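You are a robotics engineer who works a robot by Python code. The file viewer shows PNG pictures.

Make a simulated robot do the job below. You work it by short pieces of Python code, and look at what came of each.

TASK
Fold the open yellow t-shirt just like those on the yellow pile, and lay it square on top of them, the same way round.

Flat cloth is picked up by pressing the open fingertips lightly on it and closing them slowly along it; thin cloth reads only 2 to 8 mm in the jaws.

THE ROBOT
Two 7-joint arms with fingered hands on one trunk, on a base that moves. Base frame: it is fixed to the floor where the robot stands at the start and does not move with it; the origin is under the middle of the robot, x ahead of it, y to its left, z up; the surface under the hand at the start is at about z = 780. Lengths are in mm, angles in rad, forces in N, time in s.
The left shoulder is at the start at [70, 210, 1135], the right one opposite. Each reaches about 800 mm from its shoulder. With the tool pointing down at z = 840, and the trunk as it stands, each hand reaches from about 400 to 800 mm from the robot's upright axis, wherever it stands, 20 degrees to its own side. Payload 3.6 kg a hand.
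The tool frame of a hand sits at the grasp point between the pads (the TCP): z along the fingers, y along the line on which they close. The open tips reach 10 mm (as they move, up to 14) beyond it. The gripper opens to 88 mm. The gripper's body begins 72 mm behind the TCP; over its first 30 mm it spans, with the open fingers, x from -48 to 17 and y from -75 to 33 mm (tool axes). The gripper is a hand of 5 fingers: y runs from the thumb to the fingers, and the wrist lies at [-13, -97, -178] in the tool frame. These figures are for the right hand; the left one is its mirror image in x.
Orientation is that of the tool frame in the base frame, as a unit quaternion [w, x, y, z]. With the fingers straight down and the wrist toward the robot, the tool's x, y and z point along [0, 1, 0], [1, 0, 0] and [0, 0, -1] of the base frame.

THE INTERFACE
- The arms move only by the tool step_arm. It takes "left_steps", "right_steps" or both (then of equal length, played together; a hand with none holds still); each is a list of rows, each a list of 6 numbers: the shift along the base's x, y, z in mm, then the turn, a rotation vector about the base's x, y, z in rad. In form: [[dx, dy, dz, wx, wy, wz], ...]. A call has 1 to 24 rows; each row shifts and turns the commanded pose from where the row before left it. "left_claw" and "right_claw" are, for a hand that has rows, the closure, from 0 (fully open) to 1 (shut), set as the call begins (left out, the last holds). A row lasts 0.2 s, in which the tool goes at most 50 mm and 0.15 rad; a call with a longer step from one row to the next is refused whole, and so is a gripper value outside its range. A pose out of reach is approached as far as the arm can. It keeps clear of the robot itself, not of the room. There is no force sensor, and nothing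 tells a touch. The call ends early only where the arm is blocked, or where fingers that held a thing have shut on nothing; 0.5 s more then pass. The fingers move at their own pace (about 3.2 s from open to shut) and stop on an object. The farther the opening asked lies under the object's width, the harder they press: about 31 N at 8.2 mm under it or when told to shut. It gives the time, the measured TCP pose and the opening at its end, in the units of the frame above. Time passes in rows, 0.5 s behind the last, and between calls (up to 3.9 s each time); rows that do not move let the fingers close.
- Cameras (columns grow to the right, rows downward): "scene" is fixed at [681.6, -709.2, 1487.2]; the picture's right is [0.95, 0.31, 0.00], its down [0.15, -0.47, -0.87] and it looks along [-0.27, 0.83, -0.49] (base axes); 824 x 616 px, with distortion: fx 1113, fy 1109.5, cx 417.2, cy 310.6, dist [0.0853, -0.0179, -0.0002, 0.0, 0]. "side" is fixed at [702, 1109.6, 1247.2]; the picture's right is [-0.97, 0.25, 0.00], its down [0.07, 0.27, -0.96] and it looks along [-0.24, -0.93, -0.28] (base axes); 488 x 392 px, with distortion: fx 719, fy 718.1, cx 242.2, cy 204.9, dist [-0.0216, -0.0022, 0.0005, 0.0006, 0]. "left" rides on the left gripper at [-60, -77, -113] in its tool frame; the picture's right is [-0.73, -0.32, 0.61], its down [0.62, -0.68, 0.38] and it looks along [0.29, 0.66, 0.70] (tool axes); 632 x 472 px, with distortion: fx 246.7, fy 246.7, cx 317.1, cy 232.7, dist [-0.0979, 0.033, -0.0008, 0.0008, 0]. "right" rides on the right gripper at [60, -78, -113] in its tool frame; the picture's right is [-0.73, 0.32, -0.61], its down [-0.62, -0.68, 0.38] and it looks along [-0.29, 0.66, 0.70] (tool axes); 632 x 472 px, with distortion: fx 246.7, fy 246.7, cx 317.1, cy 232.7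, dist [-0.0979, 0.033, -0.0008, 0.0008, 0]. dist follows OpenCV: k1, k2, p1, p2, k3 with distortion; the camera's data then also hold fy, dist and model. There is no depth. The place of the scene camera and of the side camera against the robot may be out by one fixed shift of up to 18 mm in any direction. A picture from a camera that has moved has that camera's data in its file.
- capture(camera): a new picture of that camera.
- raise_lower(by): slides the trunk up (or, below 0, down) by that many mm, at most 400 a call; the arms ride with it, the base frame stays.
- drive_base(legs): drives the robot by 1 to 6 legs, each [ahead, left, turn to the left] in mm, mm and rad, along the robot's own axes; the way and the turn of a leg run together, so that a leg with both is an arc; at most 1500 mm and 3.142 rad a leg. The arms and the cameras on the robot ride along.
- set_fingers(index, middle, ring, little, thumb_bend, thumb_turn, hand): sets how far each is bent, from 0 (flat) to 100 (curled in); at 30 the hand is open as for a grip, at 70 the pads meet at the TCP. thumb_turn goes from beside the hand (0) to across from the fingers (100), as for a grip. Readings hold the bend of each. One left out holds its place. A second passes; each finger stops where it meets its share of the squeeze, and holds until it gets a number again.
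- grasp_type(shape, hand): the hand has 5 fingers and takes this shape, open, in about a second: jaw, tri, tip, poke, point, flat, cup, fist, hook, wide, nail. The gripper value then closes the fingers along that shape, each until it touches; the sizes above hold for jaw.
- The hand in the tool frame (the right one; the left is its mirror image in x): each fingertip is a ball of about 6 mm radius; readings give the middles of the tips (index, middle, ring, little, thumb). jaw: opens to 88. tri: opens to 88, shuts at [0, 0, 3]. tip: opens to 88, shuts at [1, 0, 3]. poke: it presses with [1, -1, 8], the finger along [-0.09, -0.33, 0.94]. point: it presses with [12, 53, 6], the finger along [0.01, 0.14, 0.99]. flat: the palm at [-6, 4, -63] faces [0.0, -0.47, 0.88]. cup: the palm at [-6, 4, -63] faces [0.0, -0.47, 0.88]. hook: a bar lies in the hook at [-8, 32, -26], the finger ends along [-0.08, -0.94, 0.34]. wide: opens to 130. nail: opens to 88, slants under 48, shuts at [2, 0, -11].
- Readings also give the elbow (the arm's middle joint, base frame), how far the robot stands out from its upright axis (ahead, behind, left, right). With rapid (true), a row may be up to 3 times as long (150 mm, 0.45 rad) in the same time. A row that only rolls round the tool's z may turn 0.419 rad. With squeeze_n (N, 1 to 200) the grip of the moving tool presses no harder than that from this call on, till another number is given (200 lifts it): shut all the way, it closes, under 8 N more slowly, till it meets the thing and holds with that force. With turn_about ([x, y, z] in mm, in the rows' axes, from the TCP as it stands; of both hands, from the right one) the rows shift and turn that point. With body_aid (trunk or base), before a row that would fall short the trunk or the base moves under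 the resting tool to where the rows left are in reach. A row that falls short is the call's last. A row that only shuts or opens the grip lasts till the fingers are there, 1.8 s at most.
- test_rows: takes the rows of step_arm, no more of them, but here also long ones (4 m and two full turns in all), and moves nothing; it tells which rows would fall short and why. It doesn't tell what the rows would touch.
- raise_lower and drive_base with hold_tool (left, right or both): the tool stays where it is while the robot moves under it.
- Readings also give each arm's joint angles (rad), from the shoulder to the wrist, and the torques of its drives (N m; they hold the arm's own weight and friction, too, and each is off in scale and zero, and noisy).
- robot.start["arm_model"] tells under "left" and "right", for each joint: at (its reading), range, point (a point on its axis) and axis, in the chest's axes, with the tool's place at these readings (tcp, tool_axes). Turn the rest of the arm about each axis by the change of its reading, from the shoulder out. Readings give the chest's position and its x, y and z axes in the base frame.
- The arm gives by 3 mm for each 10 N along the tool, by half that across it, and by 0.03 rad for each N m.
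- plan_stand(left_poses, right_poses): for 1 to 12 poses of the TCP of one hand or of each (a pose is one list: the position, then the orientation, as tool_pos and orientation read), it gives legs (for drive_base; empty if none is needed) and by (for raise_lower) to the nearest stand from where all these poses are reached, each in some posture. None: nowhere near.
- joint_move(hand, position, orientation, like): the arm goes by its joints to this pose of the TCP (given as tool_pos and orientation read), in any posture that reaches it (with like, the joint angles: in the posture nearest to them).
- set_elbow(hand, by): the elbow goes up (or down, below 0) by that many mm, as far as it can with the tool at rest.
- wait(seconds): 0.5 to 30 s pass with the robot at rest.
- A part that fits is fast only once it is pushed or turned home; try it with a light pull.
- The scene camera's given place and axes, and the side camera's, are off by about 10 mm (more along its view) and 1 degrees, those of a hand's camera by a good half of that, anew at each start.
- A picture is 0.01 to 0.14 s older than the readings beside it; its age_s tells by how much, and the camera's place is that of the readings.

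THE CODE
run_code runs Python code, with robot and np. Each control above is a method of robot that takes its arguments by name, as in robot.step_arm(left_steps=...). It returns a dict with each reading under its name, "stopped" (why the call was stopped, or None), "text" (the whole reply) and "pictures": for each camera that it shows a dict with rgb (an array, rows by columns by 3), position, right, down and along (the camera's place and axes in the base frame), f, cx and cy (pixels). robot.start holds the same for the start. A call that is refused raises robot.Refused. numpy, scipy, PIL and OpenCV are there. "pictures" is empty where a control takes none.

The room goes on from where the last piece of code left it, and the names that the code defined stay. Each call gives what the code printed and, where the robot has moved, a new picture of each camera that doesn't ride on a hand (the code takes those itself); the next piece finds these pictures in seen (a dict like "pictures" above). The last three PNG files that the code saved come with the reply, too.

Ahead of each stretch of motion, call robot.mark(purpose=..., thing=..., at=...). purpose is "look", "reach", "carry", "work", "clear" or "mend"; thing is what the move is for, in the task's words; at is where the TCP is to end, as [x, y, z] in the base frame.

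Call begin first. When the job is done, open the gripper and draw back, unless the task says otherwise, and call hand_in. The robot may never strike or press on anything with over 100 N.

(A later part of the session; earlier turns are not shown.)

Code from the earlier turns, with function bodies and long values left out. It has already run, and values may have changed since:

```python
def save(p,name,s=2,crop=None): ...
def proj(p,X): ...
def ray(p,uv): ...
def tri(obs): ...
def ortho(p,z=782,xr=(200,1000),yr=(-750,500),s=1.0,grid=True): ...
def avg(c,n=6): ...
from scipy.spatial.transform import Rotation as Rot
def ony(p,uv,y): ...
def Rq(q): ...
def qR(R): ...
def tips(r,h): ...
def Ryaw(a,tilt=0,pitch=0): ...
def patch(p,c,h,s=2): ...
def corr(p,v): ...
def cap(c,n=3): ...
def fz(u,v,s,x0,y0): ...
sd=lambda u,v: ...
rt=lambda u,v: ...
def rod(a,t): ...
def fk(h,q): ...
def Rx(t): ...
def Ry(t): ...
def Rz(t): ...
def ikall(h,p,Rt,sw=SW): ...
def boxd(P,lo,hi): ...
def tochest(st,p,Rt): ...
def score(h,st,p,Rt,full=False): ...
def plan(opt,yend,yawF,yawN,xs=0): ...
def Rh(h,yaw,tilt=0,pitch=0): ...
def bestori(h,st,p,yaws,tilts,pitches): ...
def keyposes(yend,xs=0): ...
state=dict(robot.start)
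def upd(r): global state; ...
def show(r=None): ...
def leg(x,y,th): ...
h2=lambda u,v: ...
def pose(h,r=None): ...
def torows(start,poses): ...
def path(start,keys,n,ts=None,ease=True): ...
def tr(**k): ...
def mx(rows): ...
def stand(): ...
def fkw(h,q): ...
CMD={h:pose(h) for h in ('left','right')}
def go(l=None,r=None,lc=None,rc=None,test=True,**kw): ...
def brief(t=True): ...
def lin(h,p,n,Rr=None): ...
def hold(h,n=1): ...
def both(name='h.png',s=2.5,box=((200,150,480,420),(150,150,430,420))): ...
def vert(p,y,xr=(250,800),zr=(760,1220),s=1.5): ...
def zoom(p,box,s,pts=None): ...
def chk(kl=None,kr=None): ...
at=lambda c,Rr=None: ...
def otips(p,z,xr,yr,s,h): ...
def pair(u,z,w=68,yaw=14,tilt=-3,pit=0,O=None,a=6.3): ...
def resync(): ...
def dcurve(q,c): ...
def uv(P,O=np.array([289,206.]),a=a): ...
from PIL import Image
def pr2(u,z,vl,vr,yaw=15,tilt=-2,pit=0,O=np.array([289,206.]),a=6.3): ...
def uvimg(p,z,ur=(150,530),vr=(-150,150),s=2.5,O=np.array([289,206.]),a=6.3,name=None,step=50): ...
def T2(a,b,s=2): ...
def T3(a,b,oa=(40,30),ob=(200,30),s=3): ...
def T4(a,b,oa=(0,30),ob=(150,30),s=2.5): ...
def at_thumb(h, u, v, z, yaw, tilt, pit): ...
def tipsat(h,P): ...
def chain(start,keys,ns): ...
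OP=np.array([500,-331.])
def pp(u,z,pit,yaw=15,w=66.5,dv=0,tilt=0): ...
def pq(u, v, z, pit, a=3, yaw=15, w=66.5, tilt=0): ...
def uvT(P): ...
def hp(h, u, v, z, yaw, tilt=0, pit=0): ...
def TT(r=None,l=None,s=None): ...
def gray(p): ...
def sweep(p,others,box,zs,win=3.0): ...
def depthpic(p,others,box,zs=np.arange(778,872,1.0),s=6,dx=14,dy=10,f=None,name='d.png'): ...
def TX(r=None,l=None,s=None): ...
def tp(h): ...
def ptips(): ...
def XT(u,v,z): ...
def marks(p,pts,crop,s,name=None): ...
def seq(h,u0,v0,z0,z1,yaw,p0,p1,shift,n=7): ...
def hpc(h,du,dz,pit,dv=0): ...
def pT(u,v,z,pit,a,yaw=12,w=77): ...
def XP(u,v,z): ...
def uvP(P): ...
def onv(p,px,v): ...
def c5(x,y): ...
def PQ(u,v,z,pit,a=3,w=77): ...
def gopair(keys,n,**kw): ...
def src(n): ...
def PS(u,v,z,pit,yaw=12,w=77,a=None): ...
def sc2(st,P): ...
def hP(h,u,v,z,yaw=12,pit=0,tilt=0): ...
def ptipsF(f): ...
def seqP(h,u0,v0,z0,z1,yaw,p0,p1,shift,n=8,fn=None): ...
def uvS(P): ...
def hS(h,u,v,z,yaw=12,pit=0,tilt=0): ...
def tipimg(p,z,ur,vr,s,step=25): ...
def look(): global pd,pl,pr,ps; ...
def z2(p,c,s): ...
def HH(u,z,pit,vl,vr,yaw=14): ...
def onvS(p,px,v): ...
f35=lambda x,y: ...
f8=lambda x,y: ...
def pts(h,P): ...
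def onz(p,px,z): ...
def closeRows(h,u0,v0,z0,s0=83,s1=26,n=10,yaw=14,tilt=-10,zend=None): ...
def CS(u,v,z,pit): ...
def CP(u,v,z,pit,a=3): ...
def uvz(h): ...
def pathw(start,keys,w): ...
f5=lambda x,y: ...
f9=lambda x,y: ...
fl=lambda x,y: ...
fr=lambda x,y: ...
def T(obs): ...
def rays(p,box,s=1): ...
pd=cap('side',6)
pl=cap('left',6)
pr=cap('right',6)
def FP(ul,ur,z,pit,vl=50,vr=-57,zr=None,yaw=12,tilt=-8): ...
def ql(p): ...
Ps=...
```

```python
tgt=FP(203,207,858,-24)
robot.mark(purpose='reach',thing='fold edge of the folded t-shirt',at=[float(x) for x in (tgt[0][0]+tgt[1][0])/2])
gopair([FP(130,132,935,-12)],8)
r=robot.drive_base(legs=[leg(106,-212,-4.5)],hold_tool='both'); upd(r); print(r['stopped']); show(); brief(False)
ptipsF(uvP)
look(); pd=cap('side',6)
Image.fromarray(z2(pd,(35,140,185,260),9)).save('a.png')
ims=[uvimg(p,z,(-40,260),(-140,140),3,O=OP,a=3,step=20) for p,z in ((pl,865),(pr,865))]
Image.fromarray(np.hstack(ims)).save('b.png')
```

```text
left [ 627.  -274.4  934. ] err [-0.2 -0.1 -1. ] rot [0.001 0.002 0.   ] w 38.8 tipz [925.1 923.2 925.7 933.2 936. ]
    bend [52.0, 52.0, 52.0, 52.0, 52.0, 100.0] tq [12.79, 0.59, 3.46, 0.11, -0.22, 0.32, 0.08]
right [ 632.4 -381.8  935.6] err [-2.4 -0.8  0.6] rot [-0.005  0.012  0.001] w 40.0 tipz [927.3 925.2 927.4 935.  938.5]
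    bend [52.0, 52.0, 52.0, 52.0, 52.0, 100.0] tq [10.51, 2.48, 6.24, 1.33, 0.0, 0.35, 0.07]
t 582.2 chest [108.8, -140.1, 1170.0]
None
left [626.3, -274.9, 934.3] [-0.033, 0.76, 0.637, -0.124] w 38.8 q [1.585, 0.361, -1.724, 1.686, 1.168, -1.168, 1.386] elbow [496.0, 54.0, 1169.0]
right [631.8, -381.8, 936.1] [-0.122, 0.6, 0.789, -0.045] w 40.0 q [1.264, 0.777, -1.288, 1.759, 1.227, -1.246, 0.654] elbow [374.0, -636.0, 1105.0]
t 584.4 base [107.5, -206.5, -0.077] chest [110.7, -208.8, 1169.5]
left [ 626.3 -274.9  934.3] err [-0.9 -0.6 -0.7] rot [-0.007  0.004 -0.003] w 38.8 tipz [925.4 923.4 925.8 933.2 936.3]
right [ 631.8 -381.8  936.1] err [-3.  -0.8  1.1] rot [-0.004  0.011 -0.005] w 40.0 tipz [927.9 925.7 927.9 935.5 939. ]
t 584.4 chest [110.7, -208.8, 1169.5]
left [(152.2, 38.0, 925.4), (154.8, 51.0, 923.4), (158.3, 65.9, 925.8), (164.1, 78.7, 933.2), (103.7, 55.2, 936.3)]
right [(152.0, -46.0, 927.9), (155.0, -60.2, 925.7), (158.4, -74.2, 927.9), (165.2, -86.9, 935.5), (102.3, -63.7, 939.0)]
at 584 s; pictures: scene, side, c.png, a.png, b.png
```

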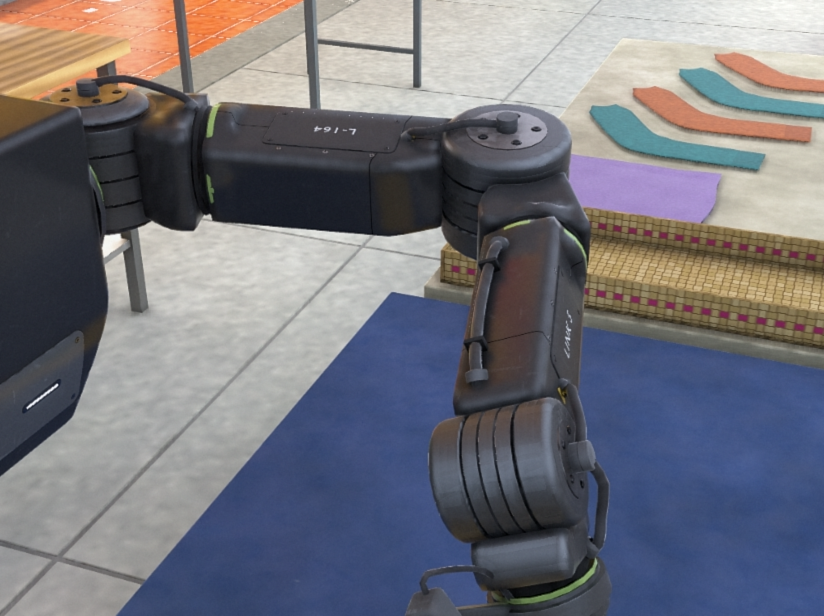

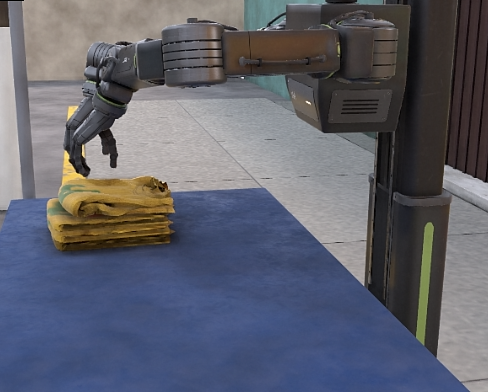

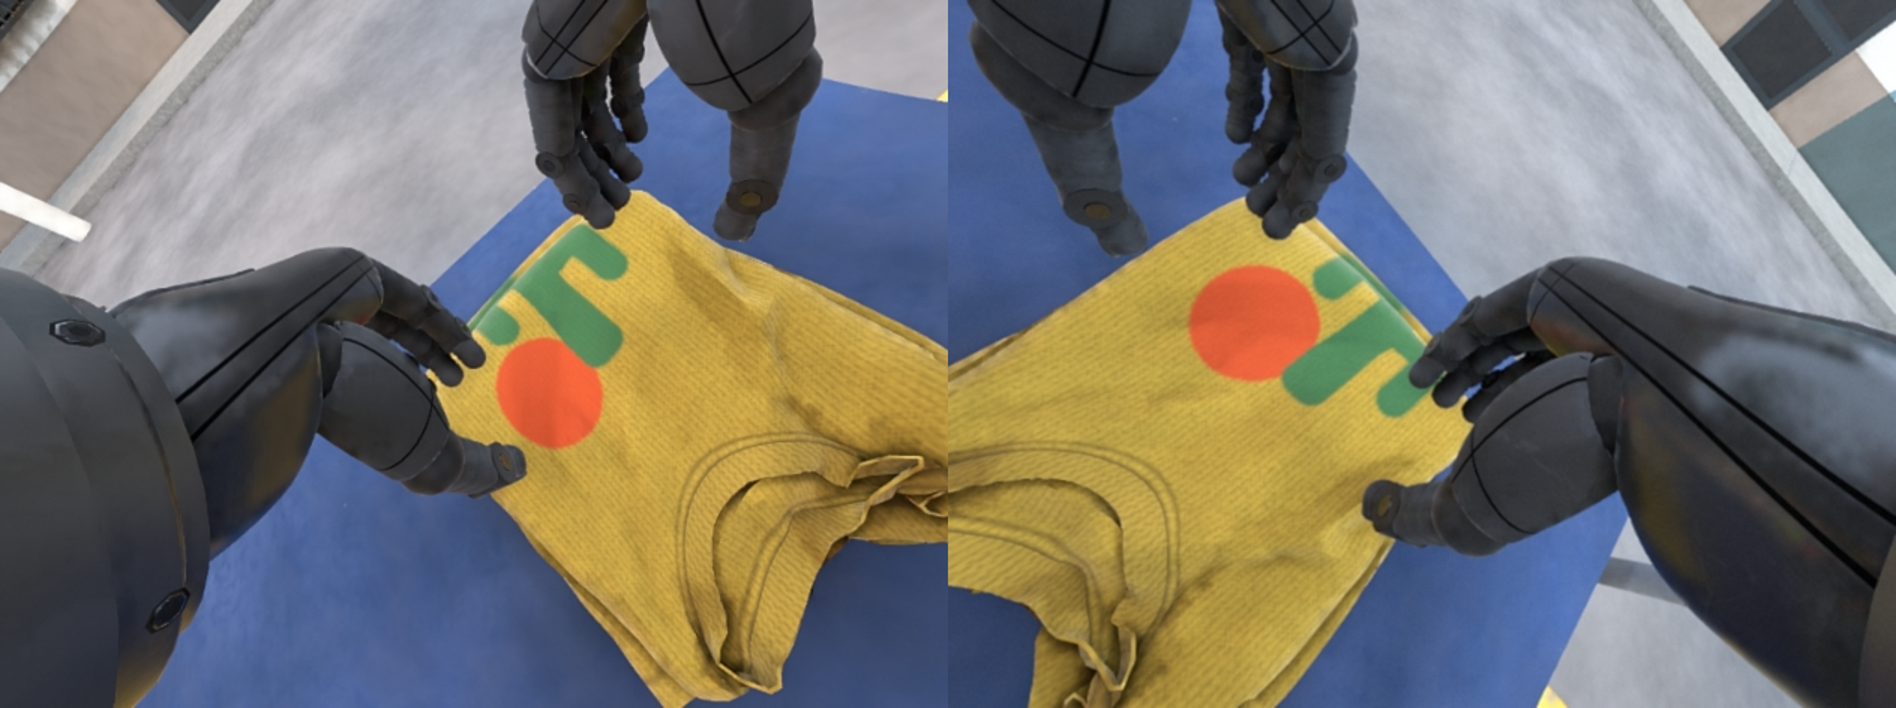

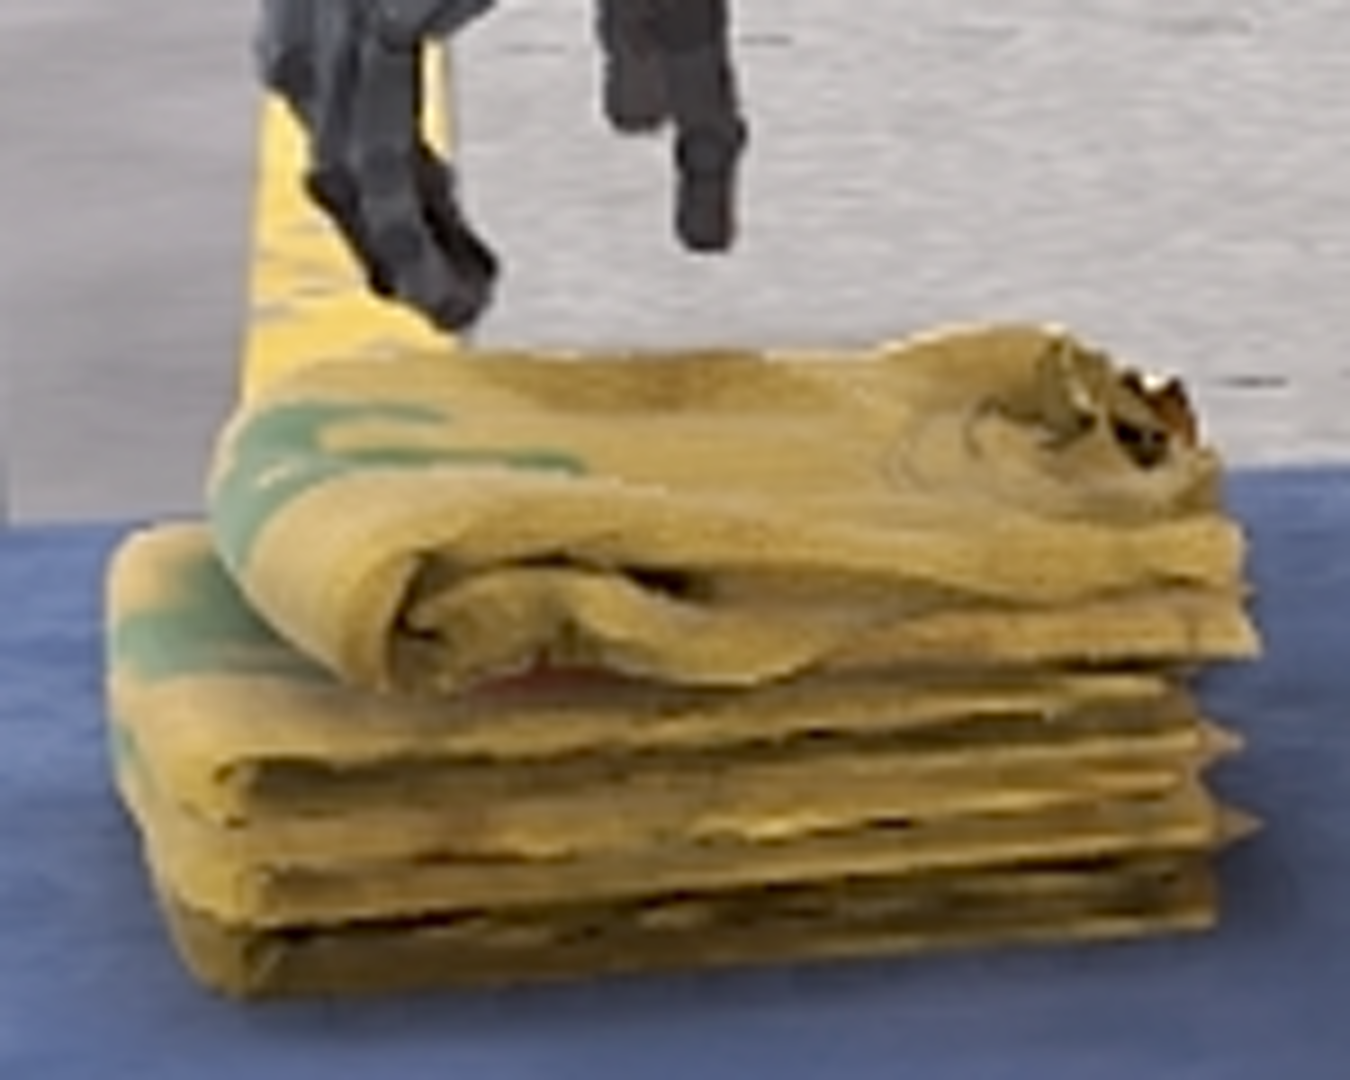

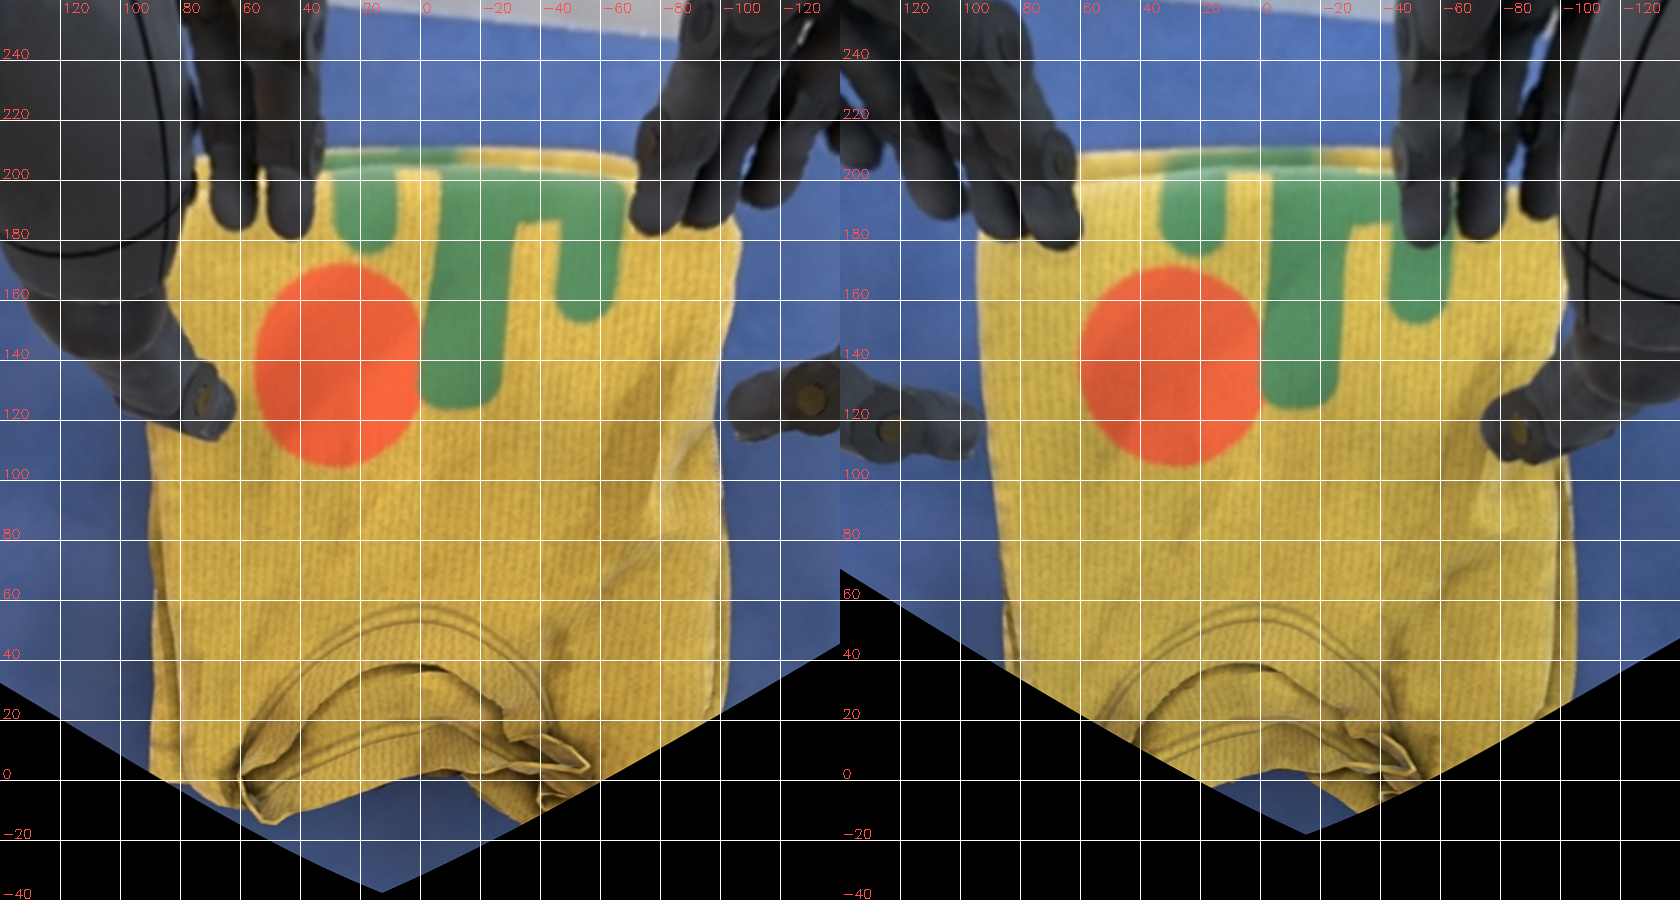

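```python
for p in (pl,pr):
    c=np.array(p['position']); cu=uvP(c); 
    print(cu,c[2],[round(float(cu[0]+(211-cu[0])*(c[2]-z)/(c[2]-865)),1) for z in (828,832,836)])
Z,Q,P=depthpic(pl,[pr],(280,110,632,472),zs=np.arange(825,905,1.0),s=4,dx=19,dy=13,f=uvP,name='a.png')
for h in ('left','right'):
    p,Rr=pose(h); print(((tips(state,h)-p)@Rr).round(1))
resync()
```

```text
[67.34224269 25.75317694] 1069.653325636789 [237.0, 234.2, 231.4]
[ 82.57762147 -29.80350917] 1059.58875402042 [235.4, 232.8, 230.1]
[[ -4.9  26.5   4.2]
 [  8.5  26.3   4.3]
 [ 23.3  25.6  -0.3]
 [ 35.8  26.6 -10. ]
 [  0.  -25.9   3.5]]
[[  5.5  26.3   3.4]
 [ -9.1  26.4   3.5]
 [-23.1  26.   -0.7]
 [-35.7  27.9 -10.8]
 [ -0.2 -27.3   3.1]]
at 584 s; pictures: a.png
```

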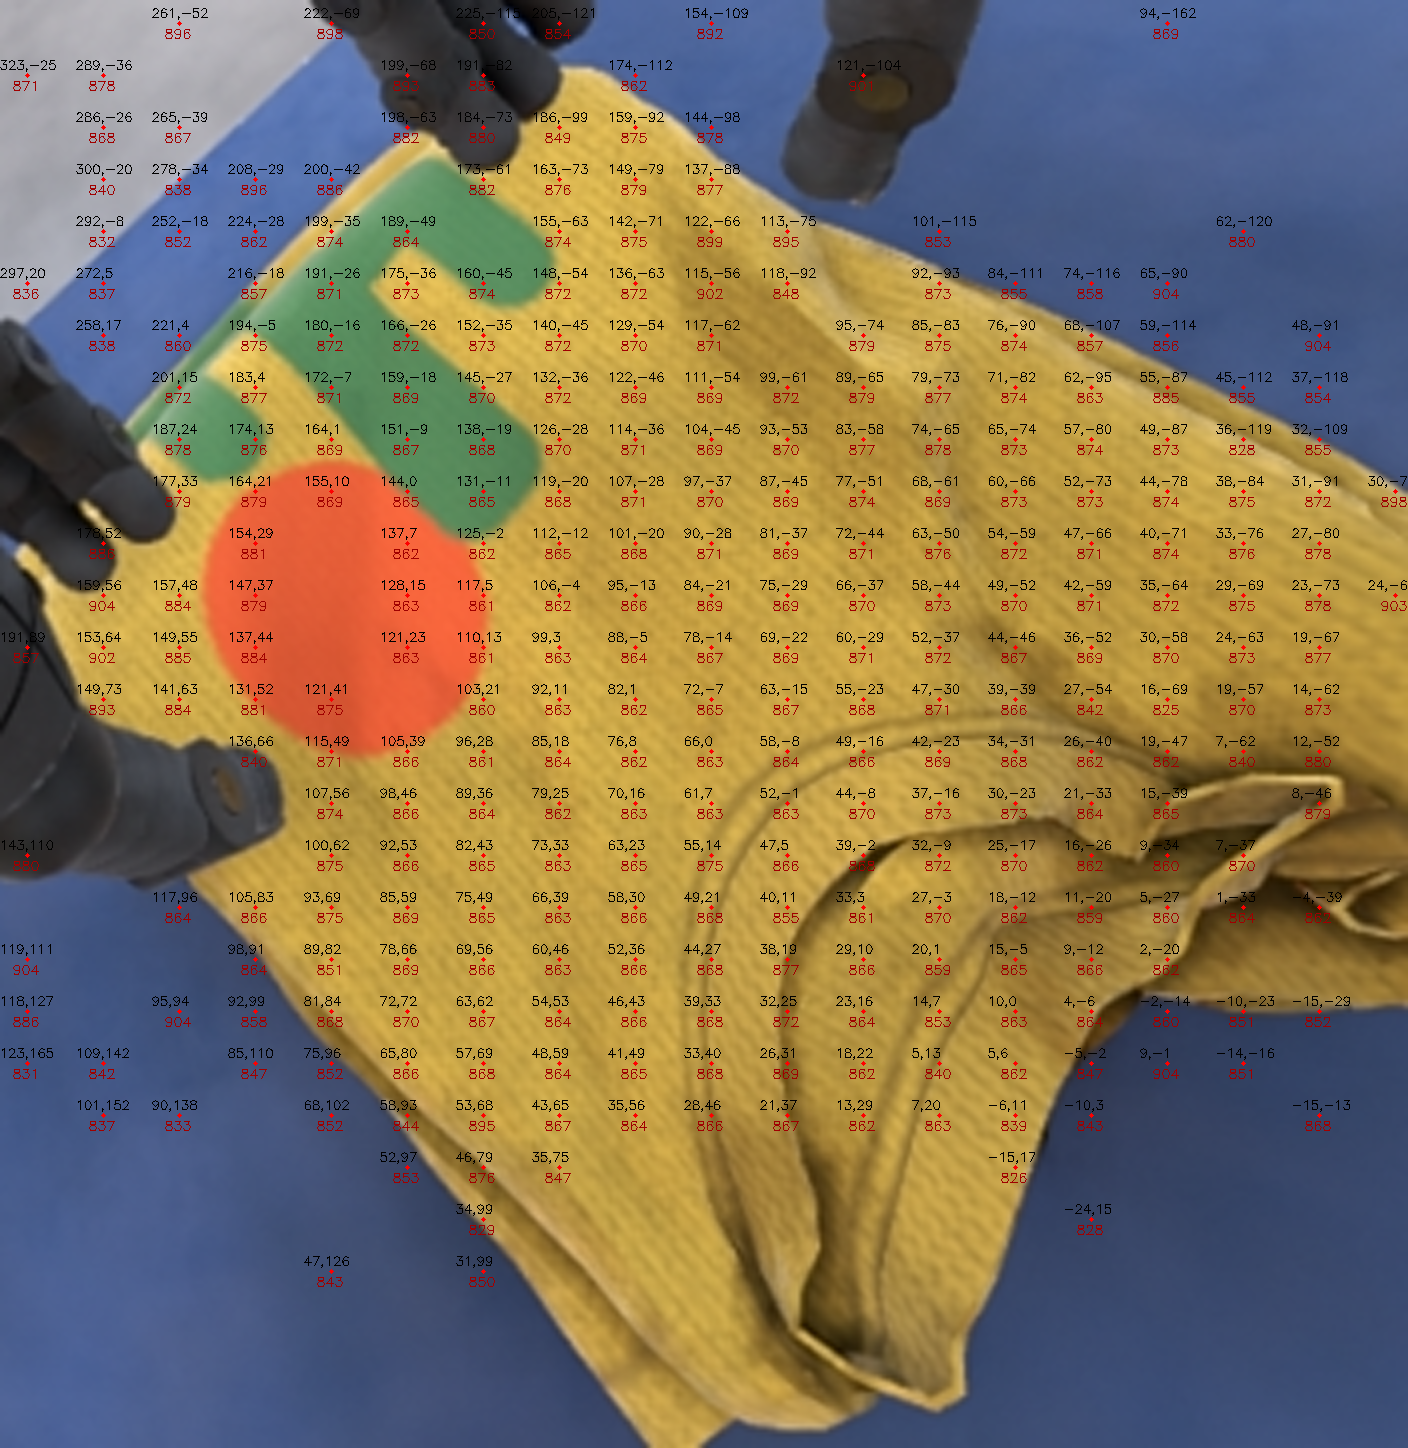

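```python
def TH(h,u,v,z,s,pit,yaw=10,tilt=-8):
    "pose with the thumb tip at pile coordinates (u,v,z), tips s apart"
    p,Rr=hP(h,u,v,z,yaw,pit,tilt); return (p-Rr@np.array([0,-s/2,3.4]),Rr)
def THP(ul,ur,zl,zr,s,pit,vl=47,vr=-55,**k): return (TH('left',ul,vl,zl,s,pit,**k),TH('right',ur,vr,zr,s,pit,**k))
ks=[THP(168,171,925,925,46,-22),THP(180,184,898,895,46,-24),THP(180,184,865,863,46,-24)]
gopair(ks,11,lc=0.62,rc=0.62)
ptipsF(uvP)
def lk(z=865,ur=(-40,280)):
    global pd
    look(); pd=cap('side',6)
    Image.fromarray(z2(pd,(25,140,185,260),8)).save('a.png')
    ims=[uvimg(p,z,ur,(-140,140),3,O=OP,a=3,step=20) for p in (pl,pr)]
    Image.fromarray(np.hstack(ims)).save('b.png')
lk(860)
```

```text
left [ 698.8 -279.7  859.3] err [-0.6 -1.5  0.5] rot [ 0.001 -0.001  0.002] w 31.5 tipz [846.9 846.  846.7 853.8 865.8]
    bend [55.0, 55.0, 54.0, 55.0, 57.0, 100.0] tq [13.84, -0.38, 2.76, 0.38, -0.05, 0.34, 0.1]
right [ 707.  -370.7  858.2] err [-1.3 -0.3  1.4] rot [ 0.007  0.003 -0.002] w 34.2 tipz [846.9 844.6 845.6 853.1 865. ]
    bend [55.0, 56.0, 55.0, 55.0, 53.0, 100.0] tq [15.91, 0.84, 4.56, 0.78, -0.02, 0.19, -0.08]
t 588.1 chest [110.8, -209.3, 1169.5]
left [(219.8, 31.3, 846.9), (222.2, 44.8, 846.0), (225.6, 58.4, 846.7), (233.6, 71.0, 853.8), (178.8, 45.2, 865.8)]
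right [(223.3, -40.1, 846.9), (224.3, -54.6, 844.6), (228.9, -68.3, 845.6), (236.8, -80.9, 853.1), (183.2, -55.4, 865.0)]
at 588 s; pictures: scene, side, c.png, a.png, b.png
```

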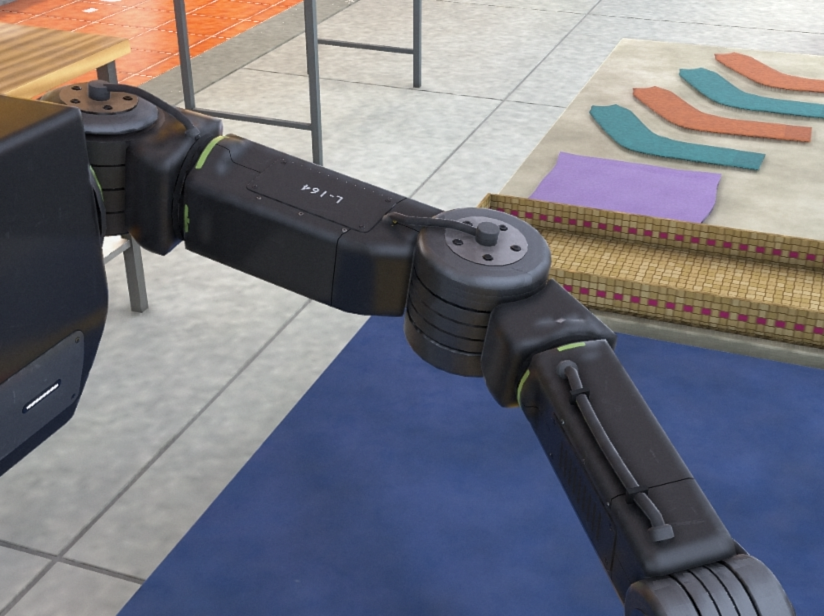

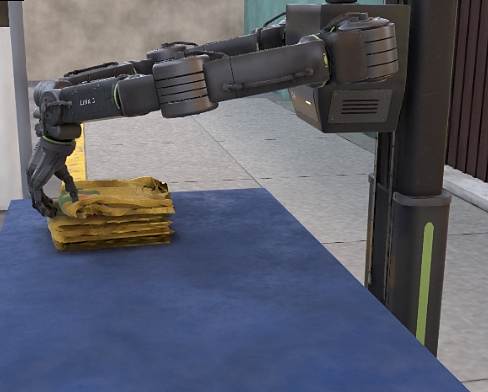

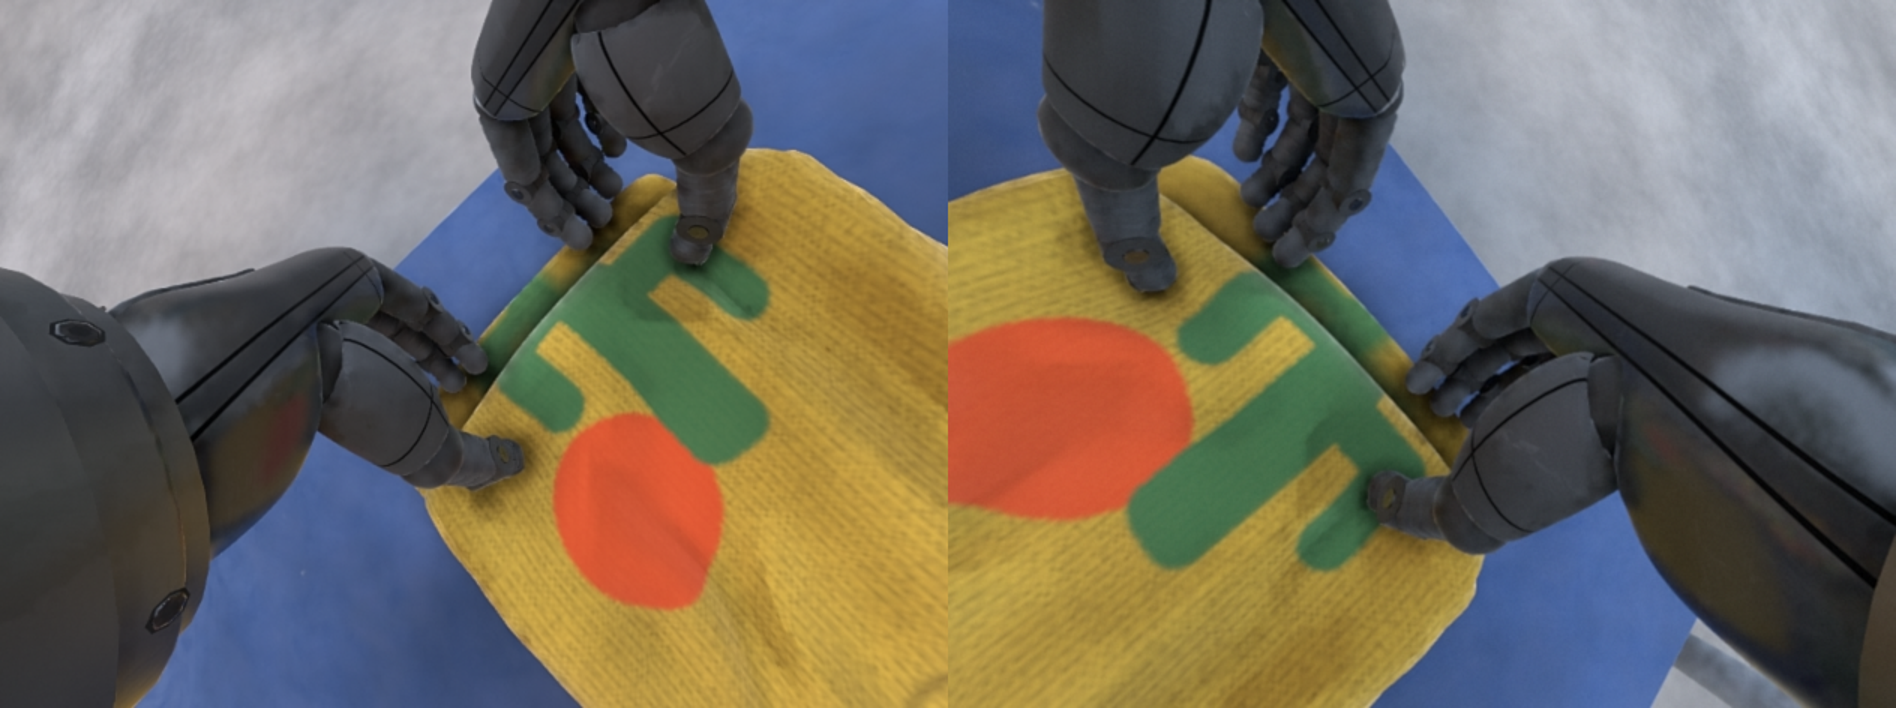

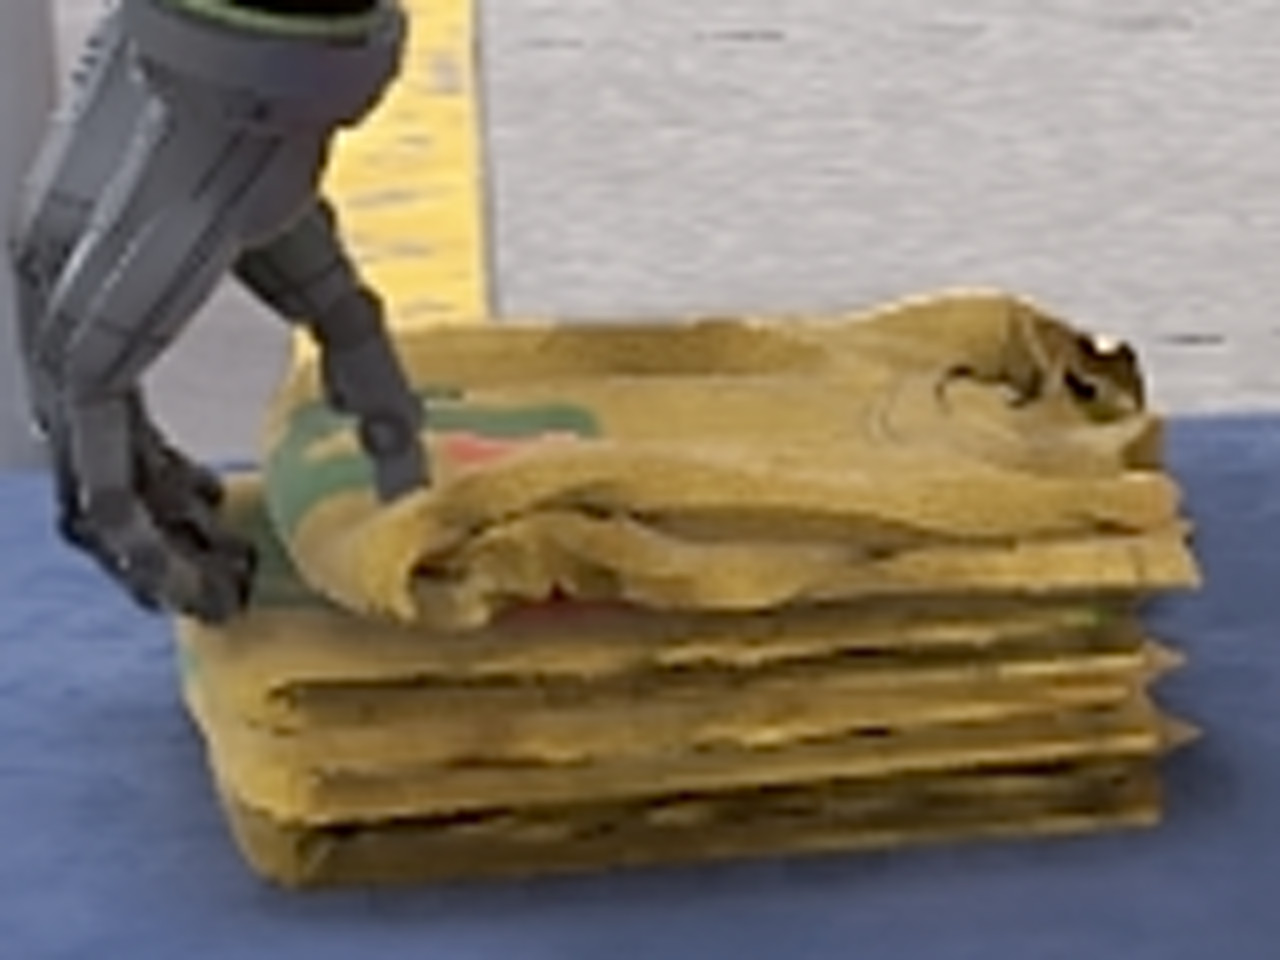

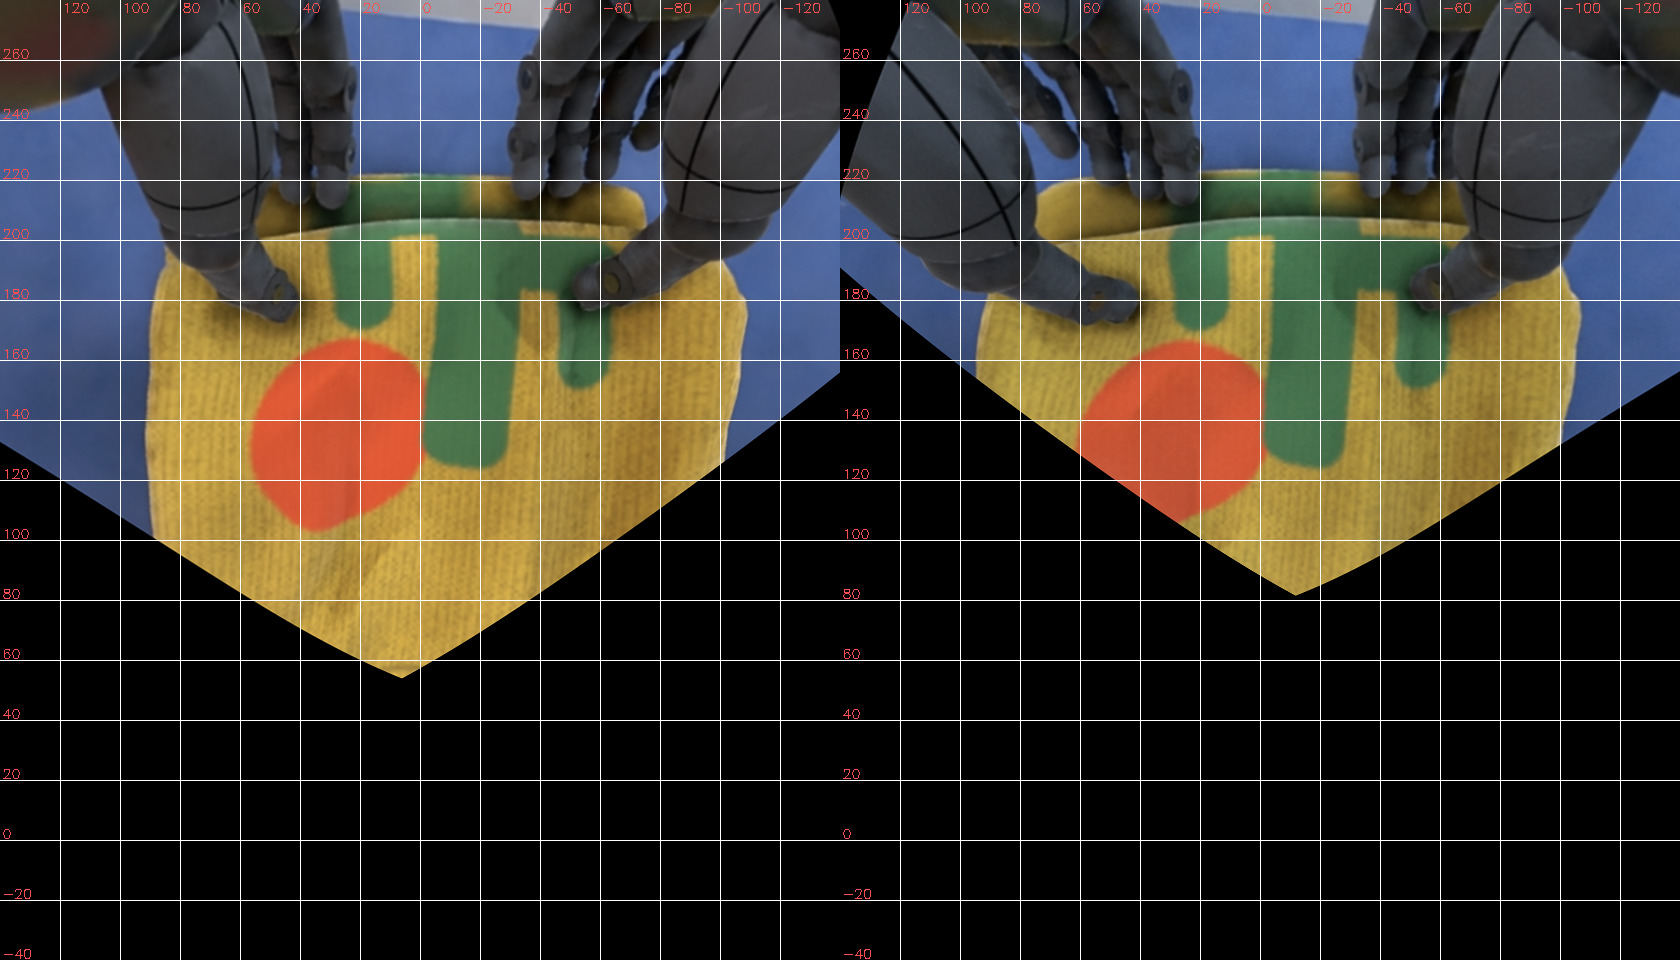

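```python
ks=[THP(181,185,z,z-1.5,s,p) for s,p,z in [(41,-25,864.5),(36,-27,864),(31,-29,863),(26,-30,862.5),(22,-30,862.5),(20,-30,862.5),(20,-30,862.5),(20,-30,862.5)]]
go([k[0] for k in ks],[k[1] for k in ks],lc=1,rc=1)
ptipsF(uvP); lk(860,(60,280))
```

```text
left [ 688.7 -277.3  860.9] err [ 0.2 -1.2  0.4] rot [-0.001 -0.002 -0.002] w 0.0 tipz [860.4 851.1 856.4 865.1 857.9]
    bend [72.0, 67.0, 72.0, 72.0, 70.0, 100.0] tq [13.72, 0.28, 2.31, 0.12, -0.07, 0.01, 0.05]
right [ 696.2 -374.1  860.3] err [-1.5 -0.5  1.3] rot [ 0.003  0.004 -0.   ] w 0.0 tipz [856.3 854.8 856.6 862.9 862.9]
    bend [68.0, 71.0, 72.0, 72.0, 69.0, 100.0] tq [16.4, 0.96, 4.4, 0.94, -0.1, -0.05, -0.12]
t 591.3 chest [111.2, -209.3, 1169.5]
left [(188.4, 38.6, 860.4), (194.9, 53.8, 851.1), (194.2, 66.8, 856.4), (202.1, 77.5, 865.1), (191.9, 45.9, 857.9)]
right [(194.0, -46.2, 856.3), (195.8, -62.3, 854.8), (196.5, -76.4, 856.6), (204.7, -88.9, 862.9), (183.5, -53.9, 862.9)]
at 595 s; pictures: scene, side, c.png, a.png, b.png
```

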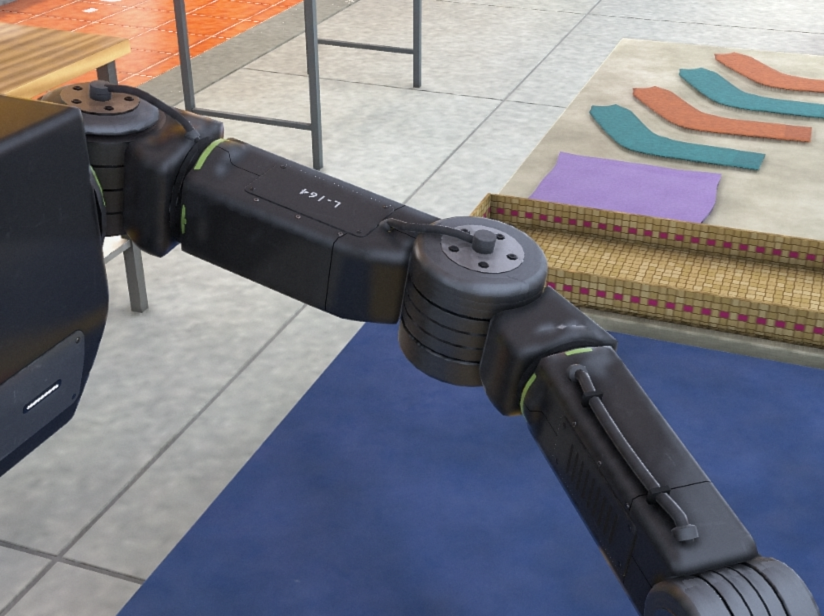

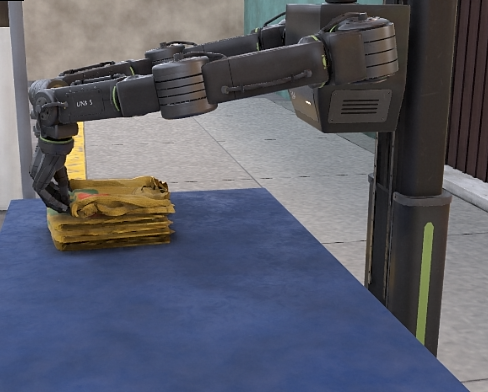

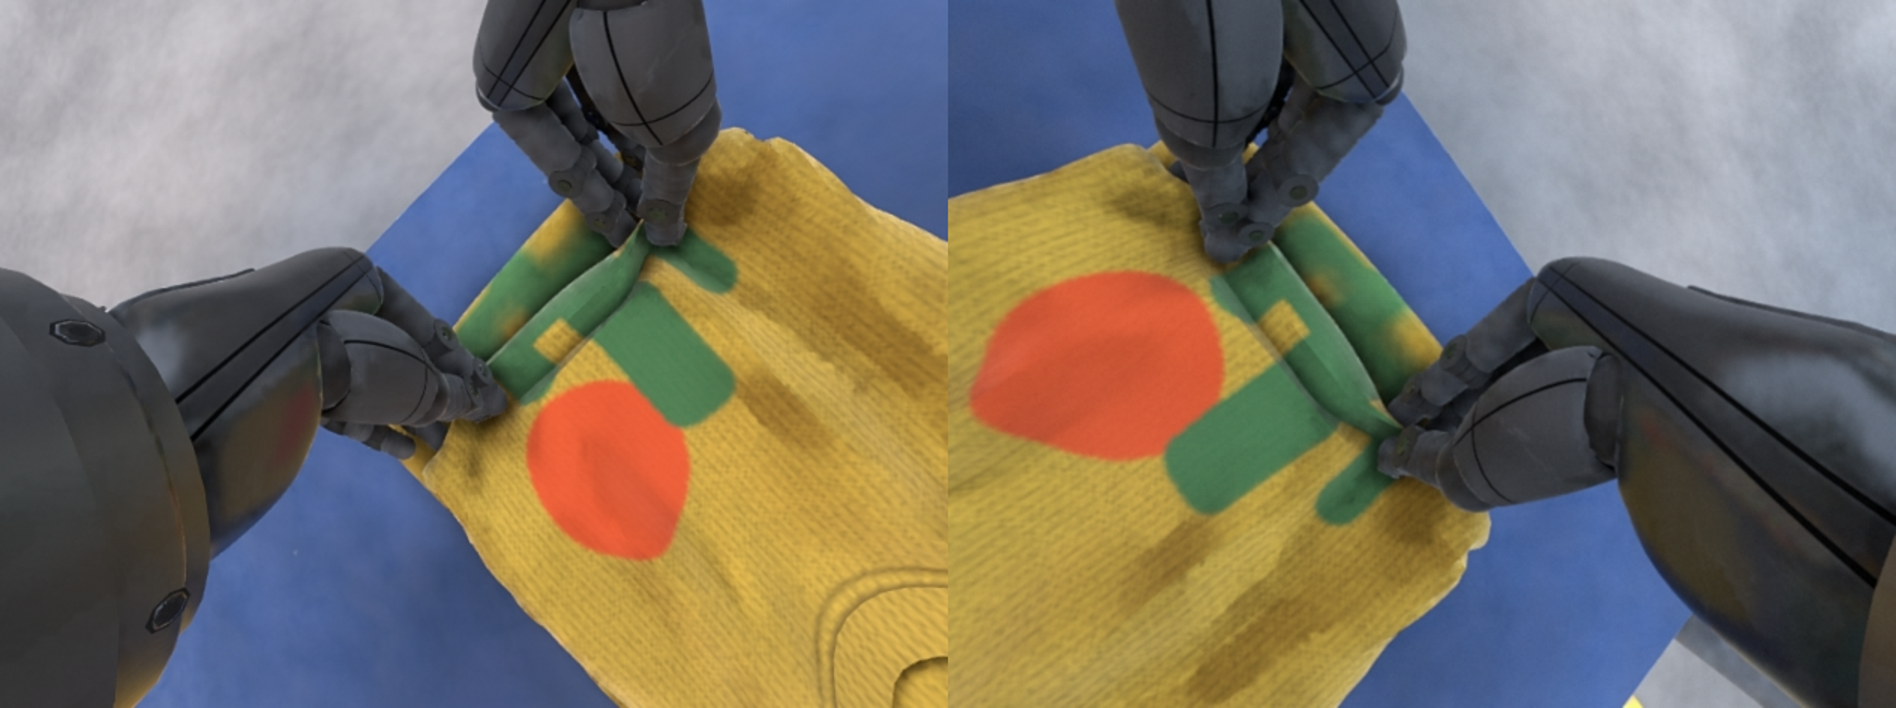

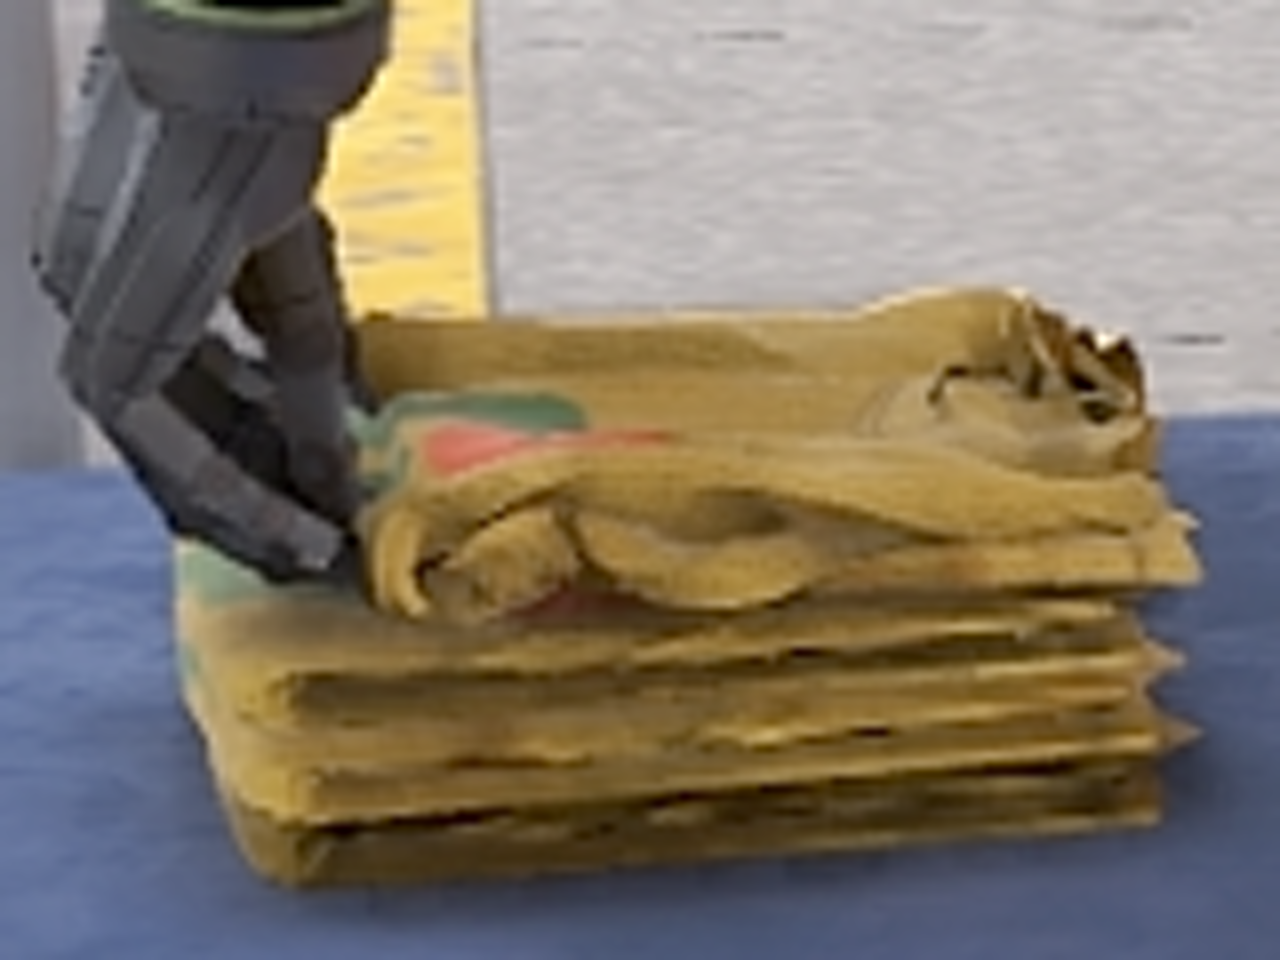

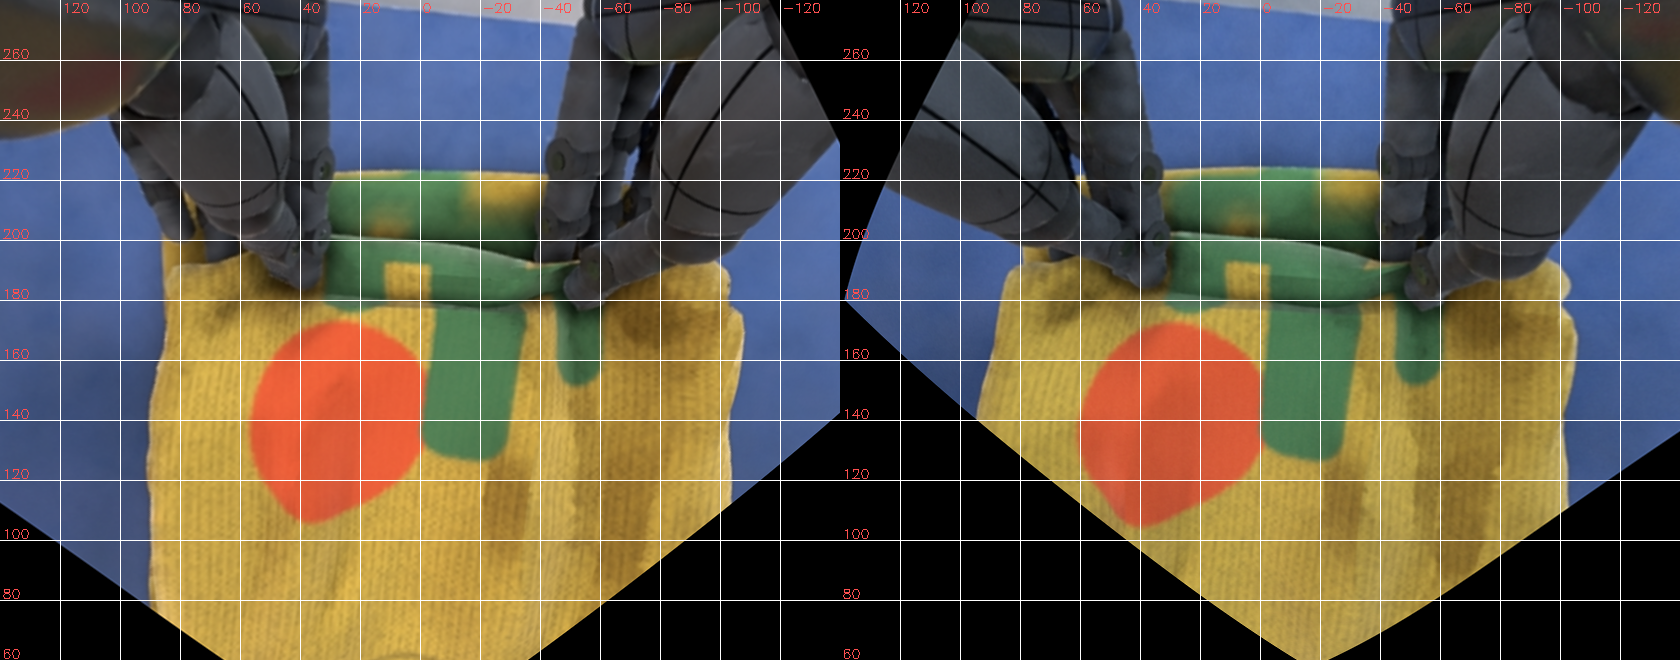

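```python
k=THP(203,207,873,871,20,-26,vl=53,vr=-52)
robot.mark(purpose='work',thing='fold edge of the folded t-shirt (square it on the pile)',at=[float(x) for x in (k[0][0]+k[1][0])/2])
gopair([k],7)
ptipsF(uvP); lk(862,(60,280))
```

```text
left [ 710.  -269.9  871.5] err [-0.3 -1.  -0.2] rot [ 0.003  0.002 -0.004] w 0.0 tipz [870.9 861.9 867.  876.1 869.2]
    bend [71.0, 67.0, 72.0, 72.0, 70.0, 100.0] tq [14.54, 0.75, 2.2, -0.08, -0.16, 0.19, 0.07]
right [ 717.5 -369.8  870.6] err [-2.1 -0.2  0.9] rot [0.007 0.008 0.001] w 0.0 tipz [866.8 865.1 866.7 873.4 872.6]
    bend [68.0, 71.0, 72.0, 72.0, 69.0, 100.0] tq [17.32, -0.18, 4.85, 0.29, -0.07, 0.11, -0.07]
t 596.9 chest [111.3, -209.3, 1169.9]
left [(210.2, 44.9, 870.9), (217.1, 60.0, 861.9), (216.0, 73.1, 867.0), (223.2, 83.9, 876.1), (214.7, 49.8, 869.2)]
right [(215.8, -43.0, 866.8), (217.6, -59.0, 865.1), (218.0, -73.2, 866.7), (225.7, -85.9, 873.4), (204.8, -50.7, 872.6)]
at 597 s; pictures: scene, side, c.png, a.png, b.png
```

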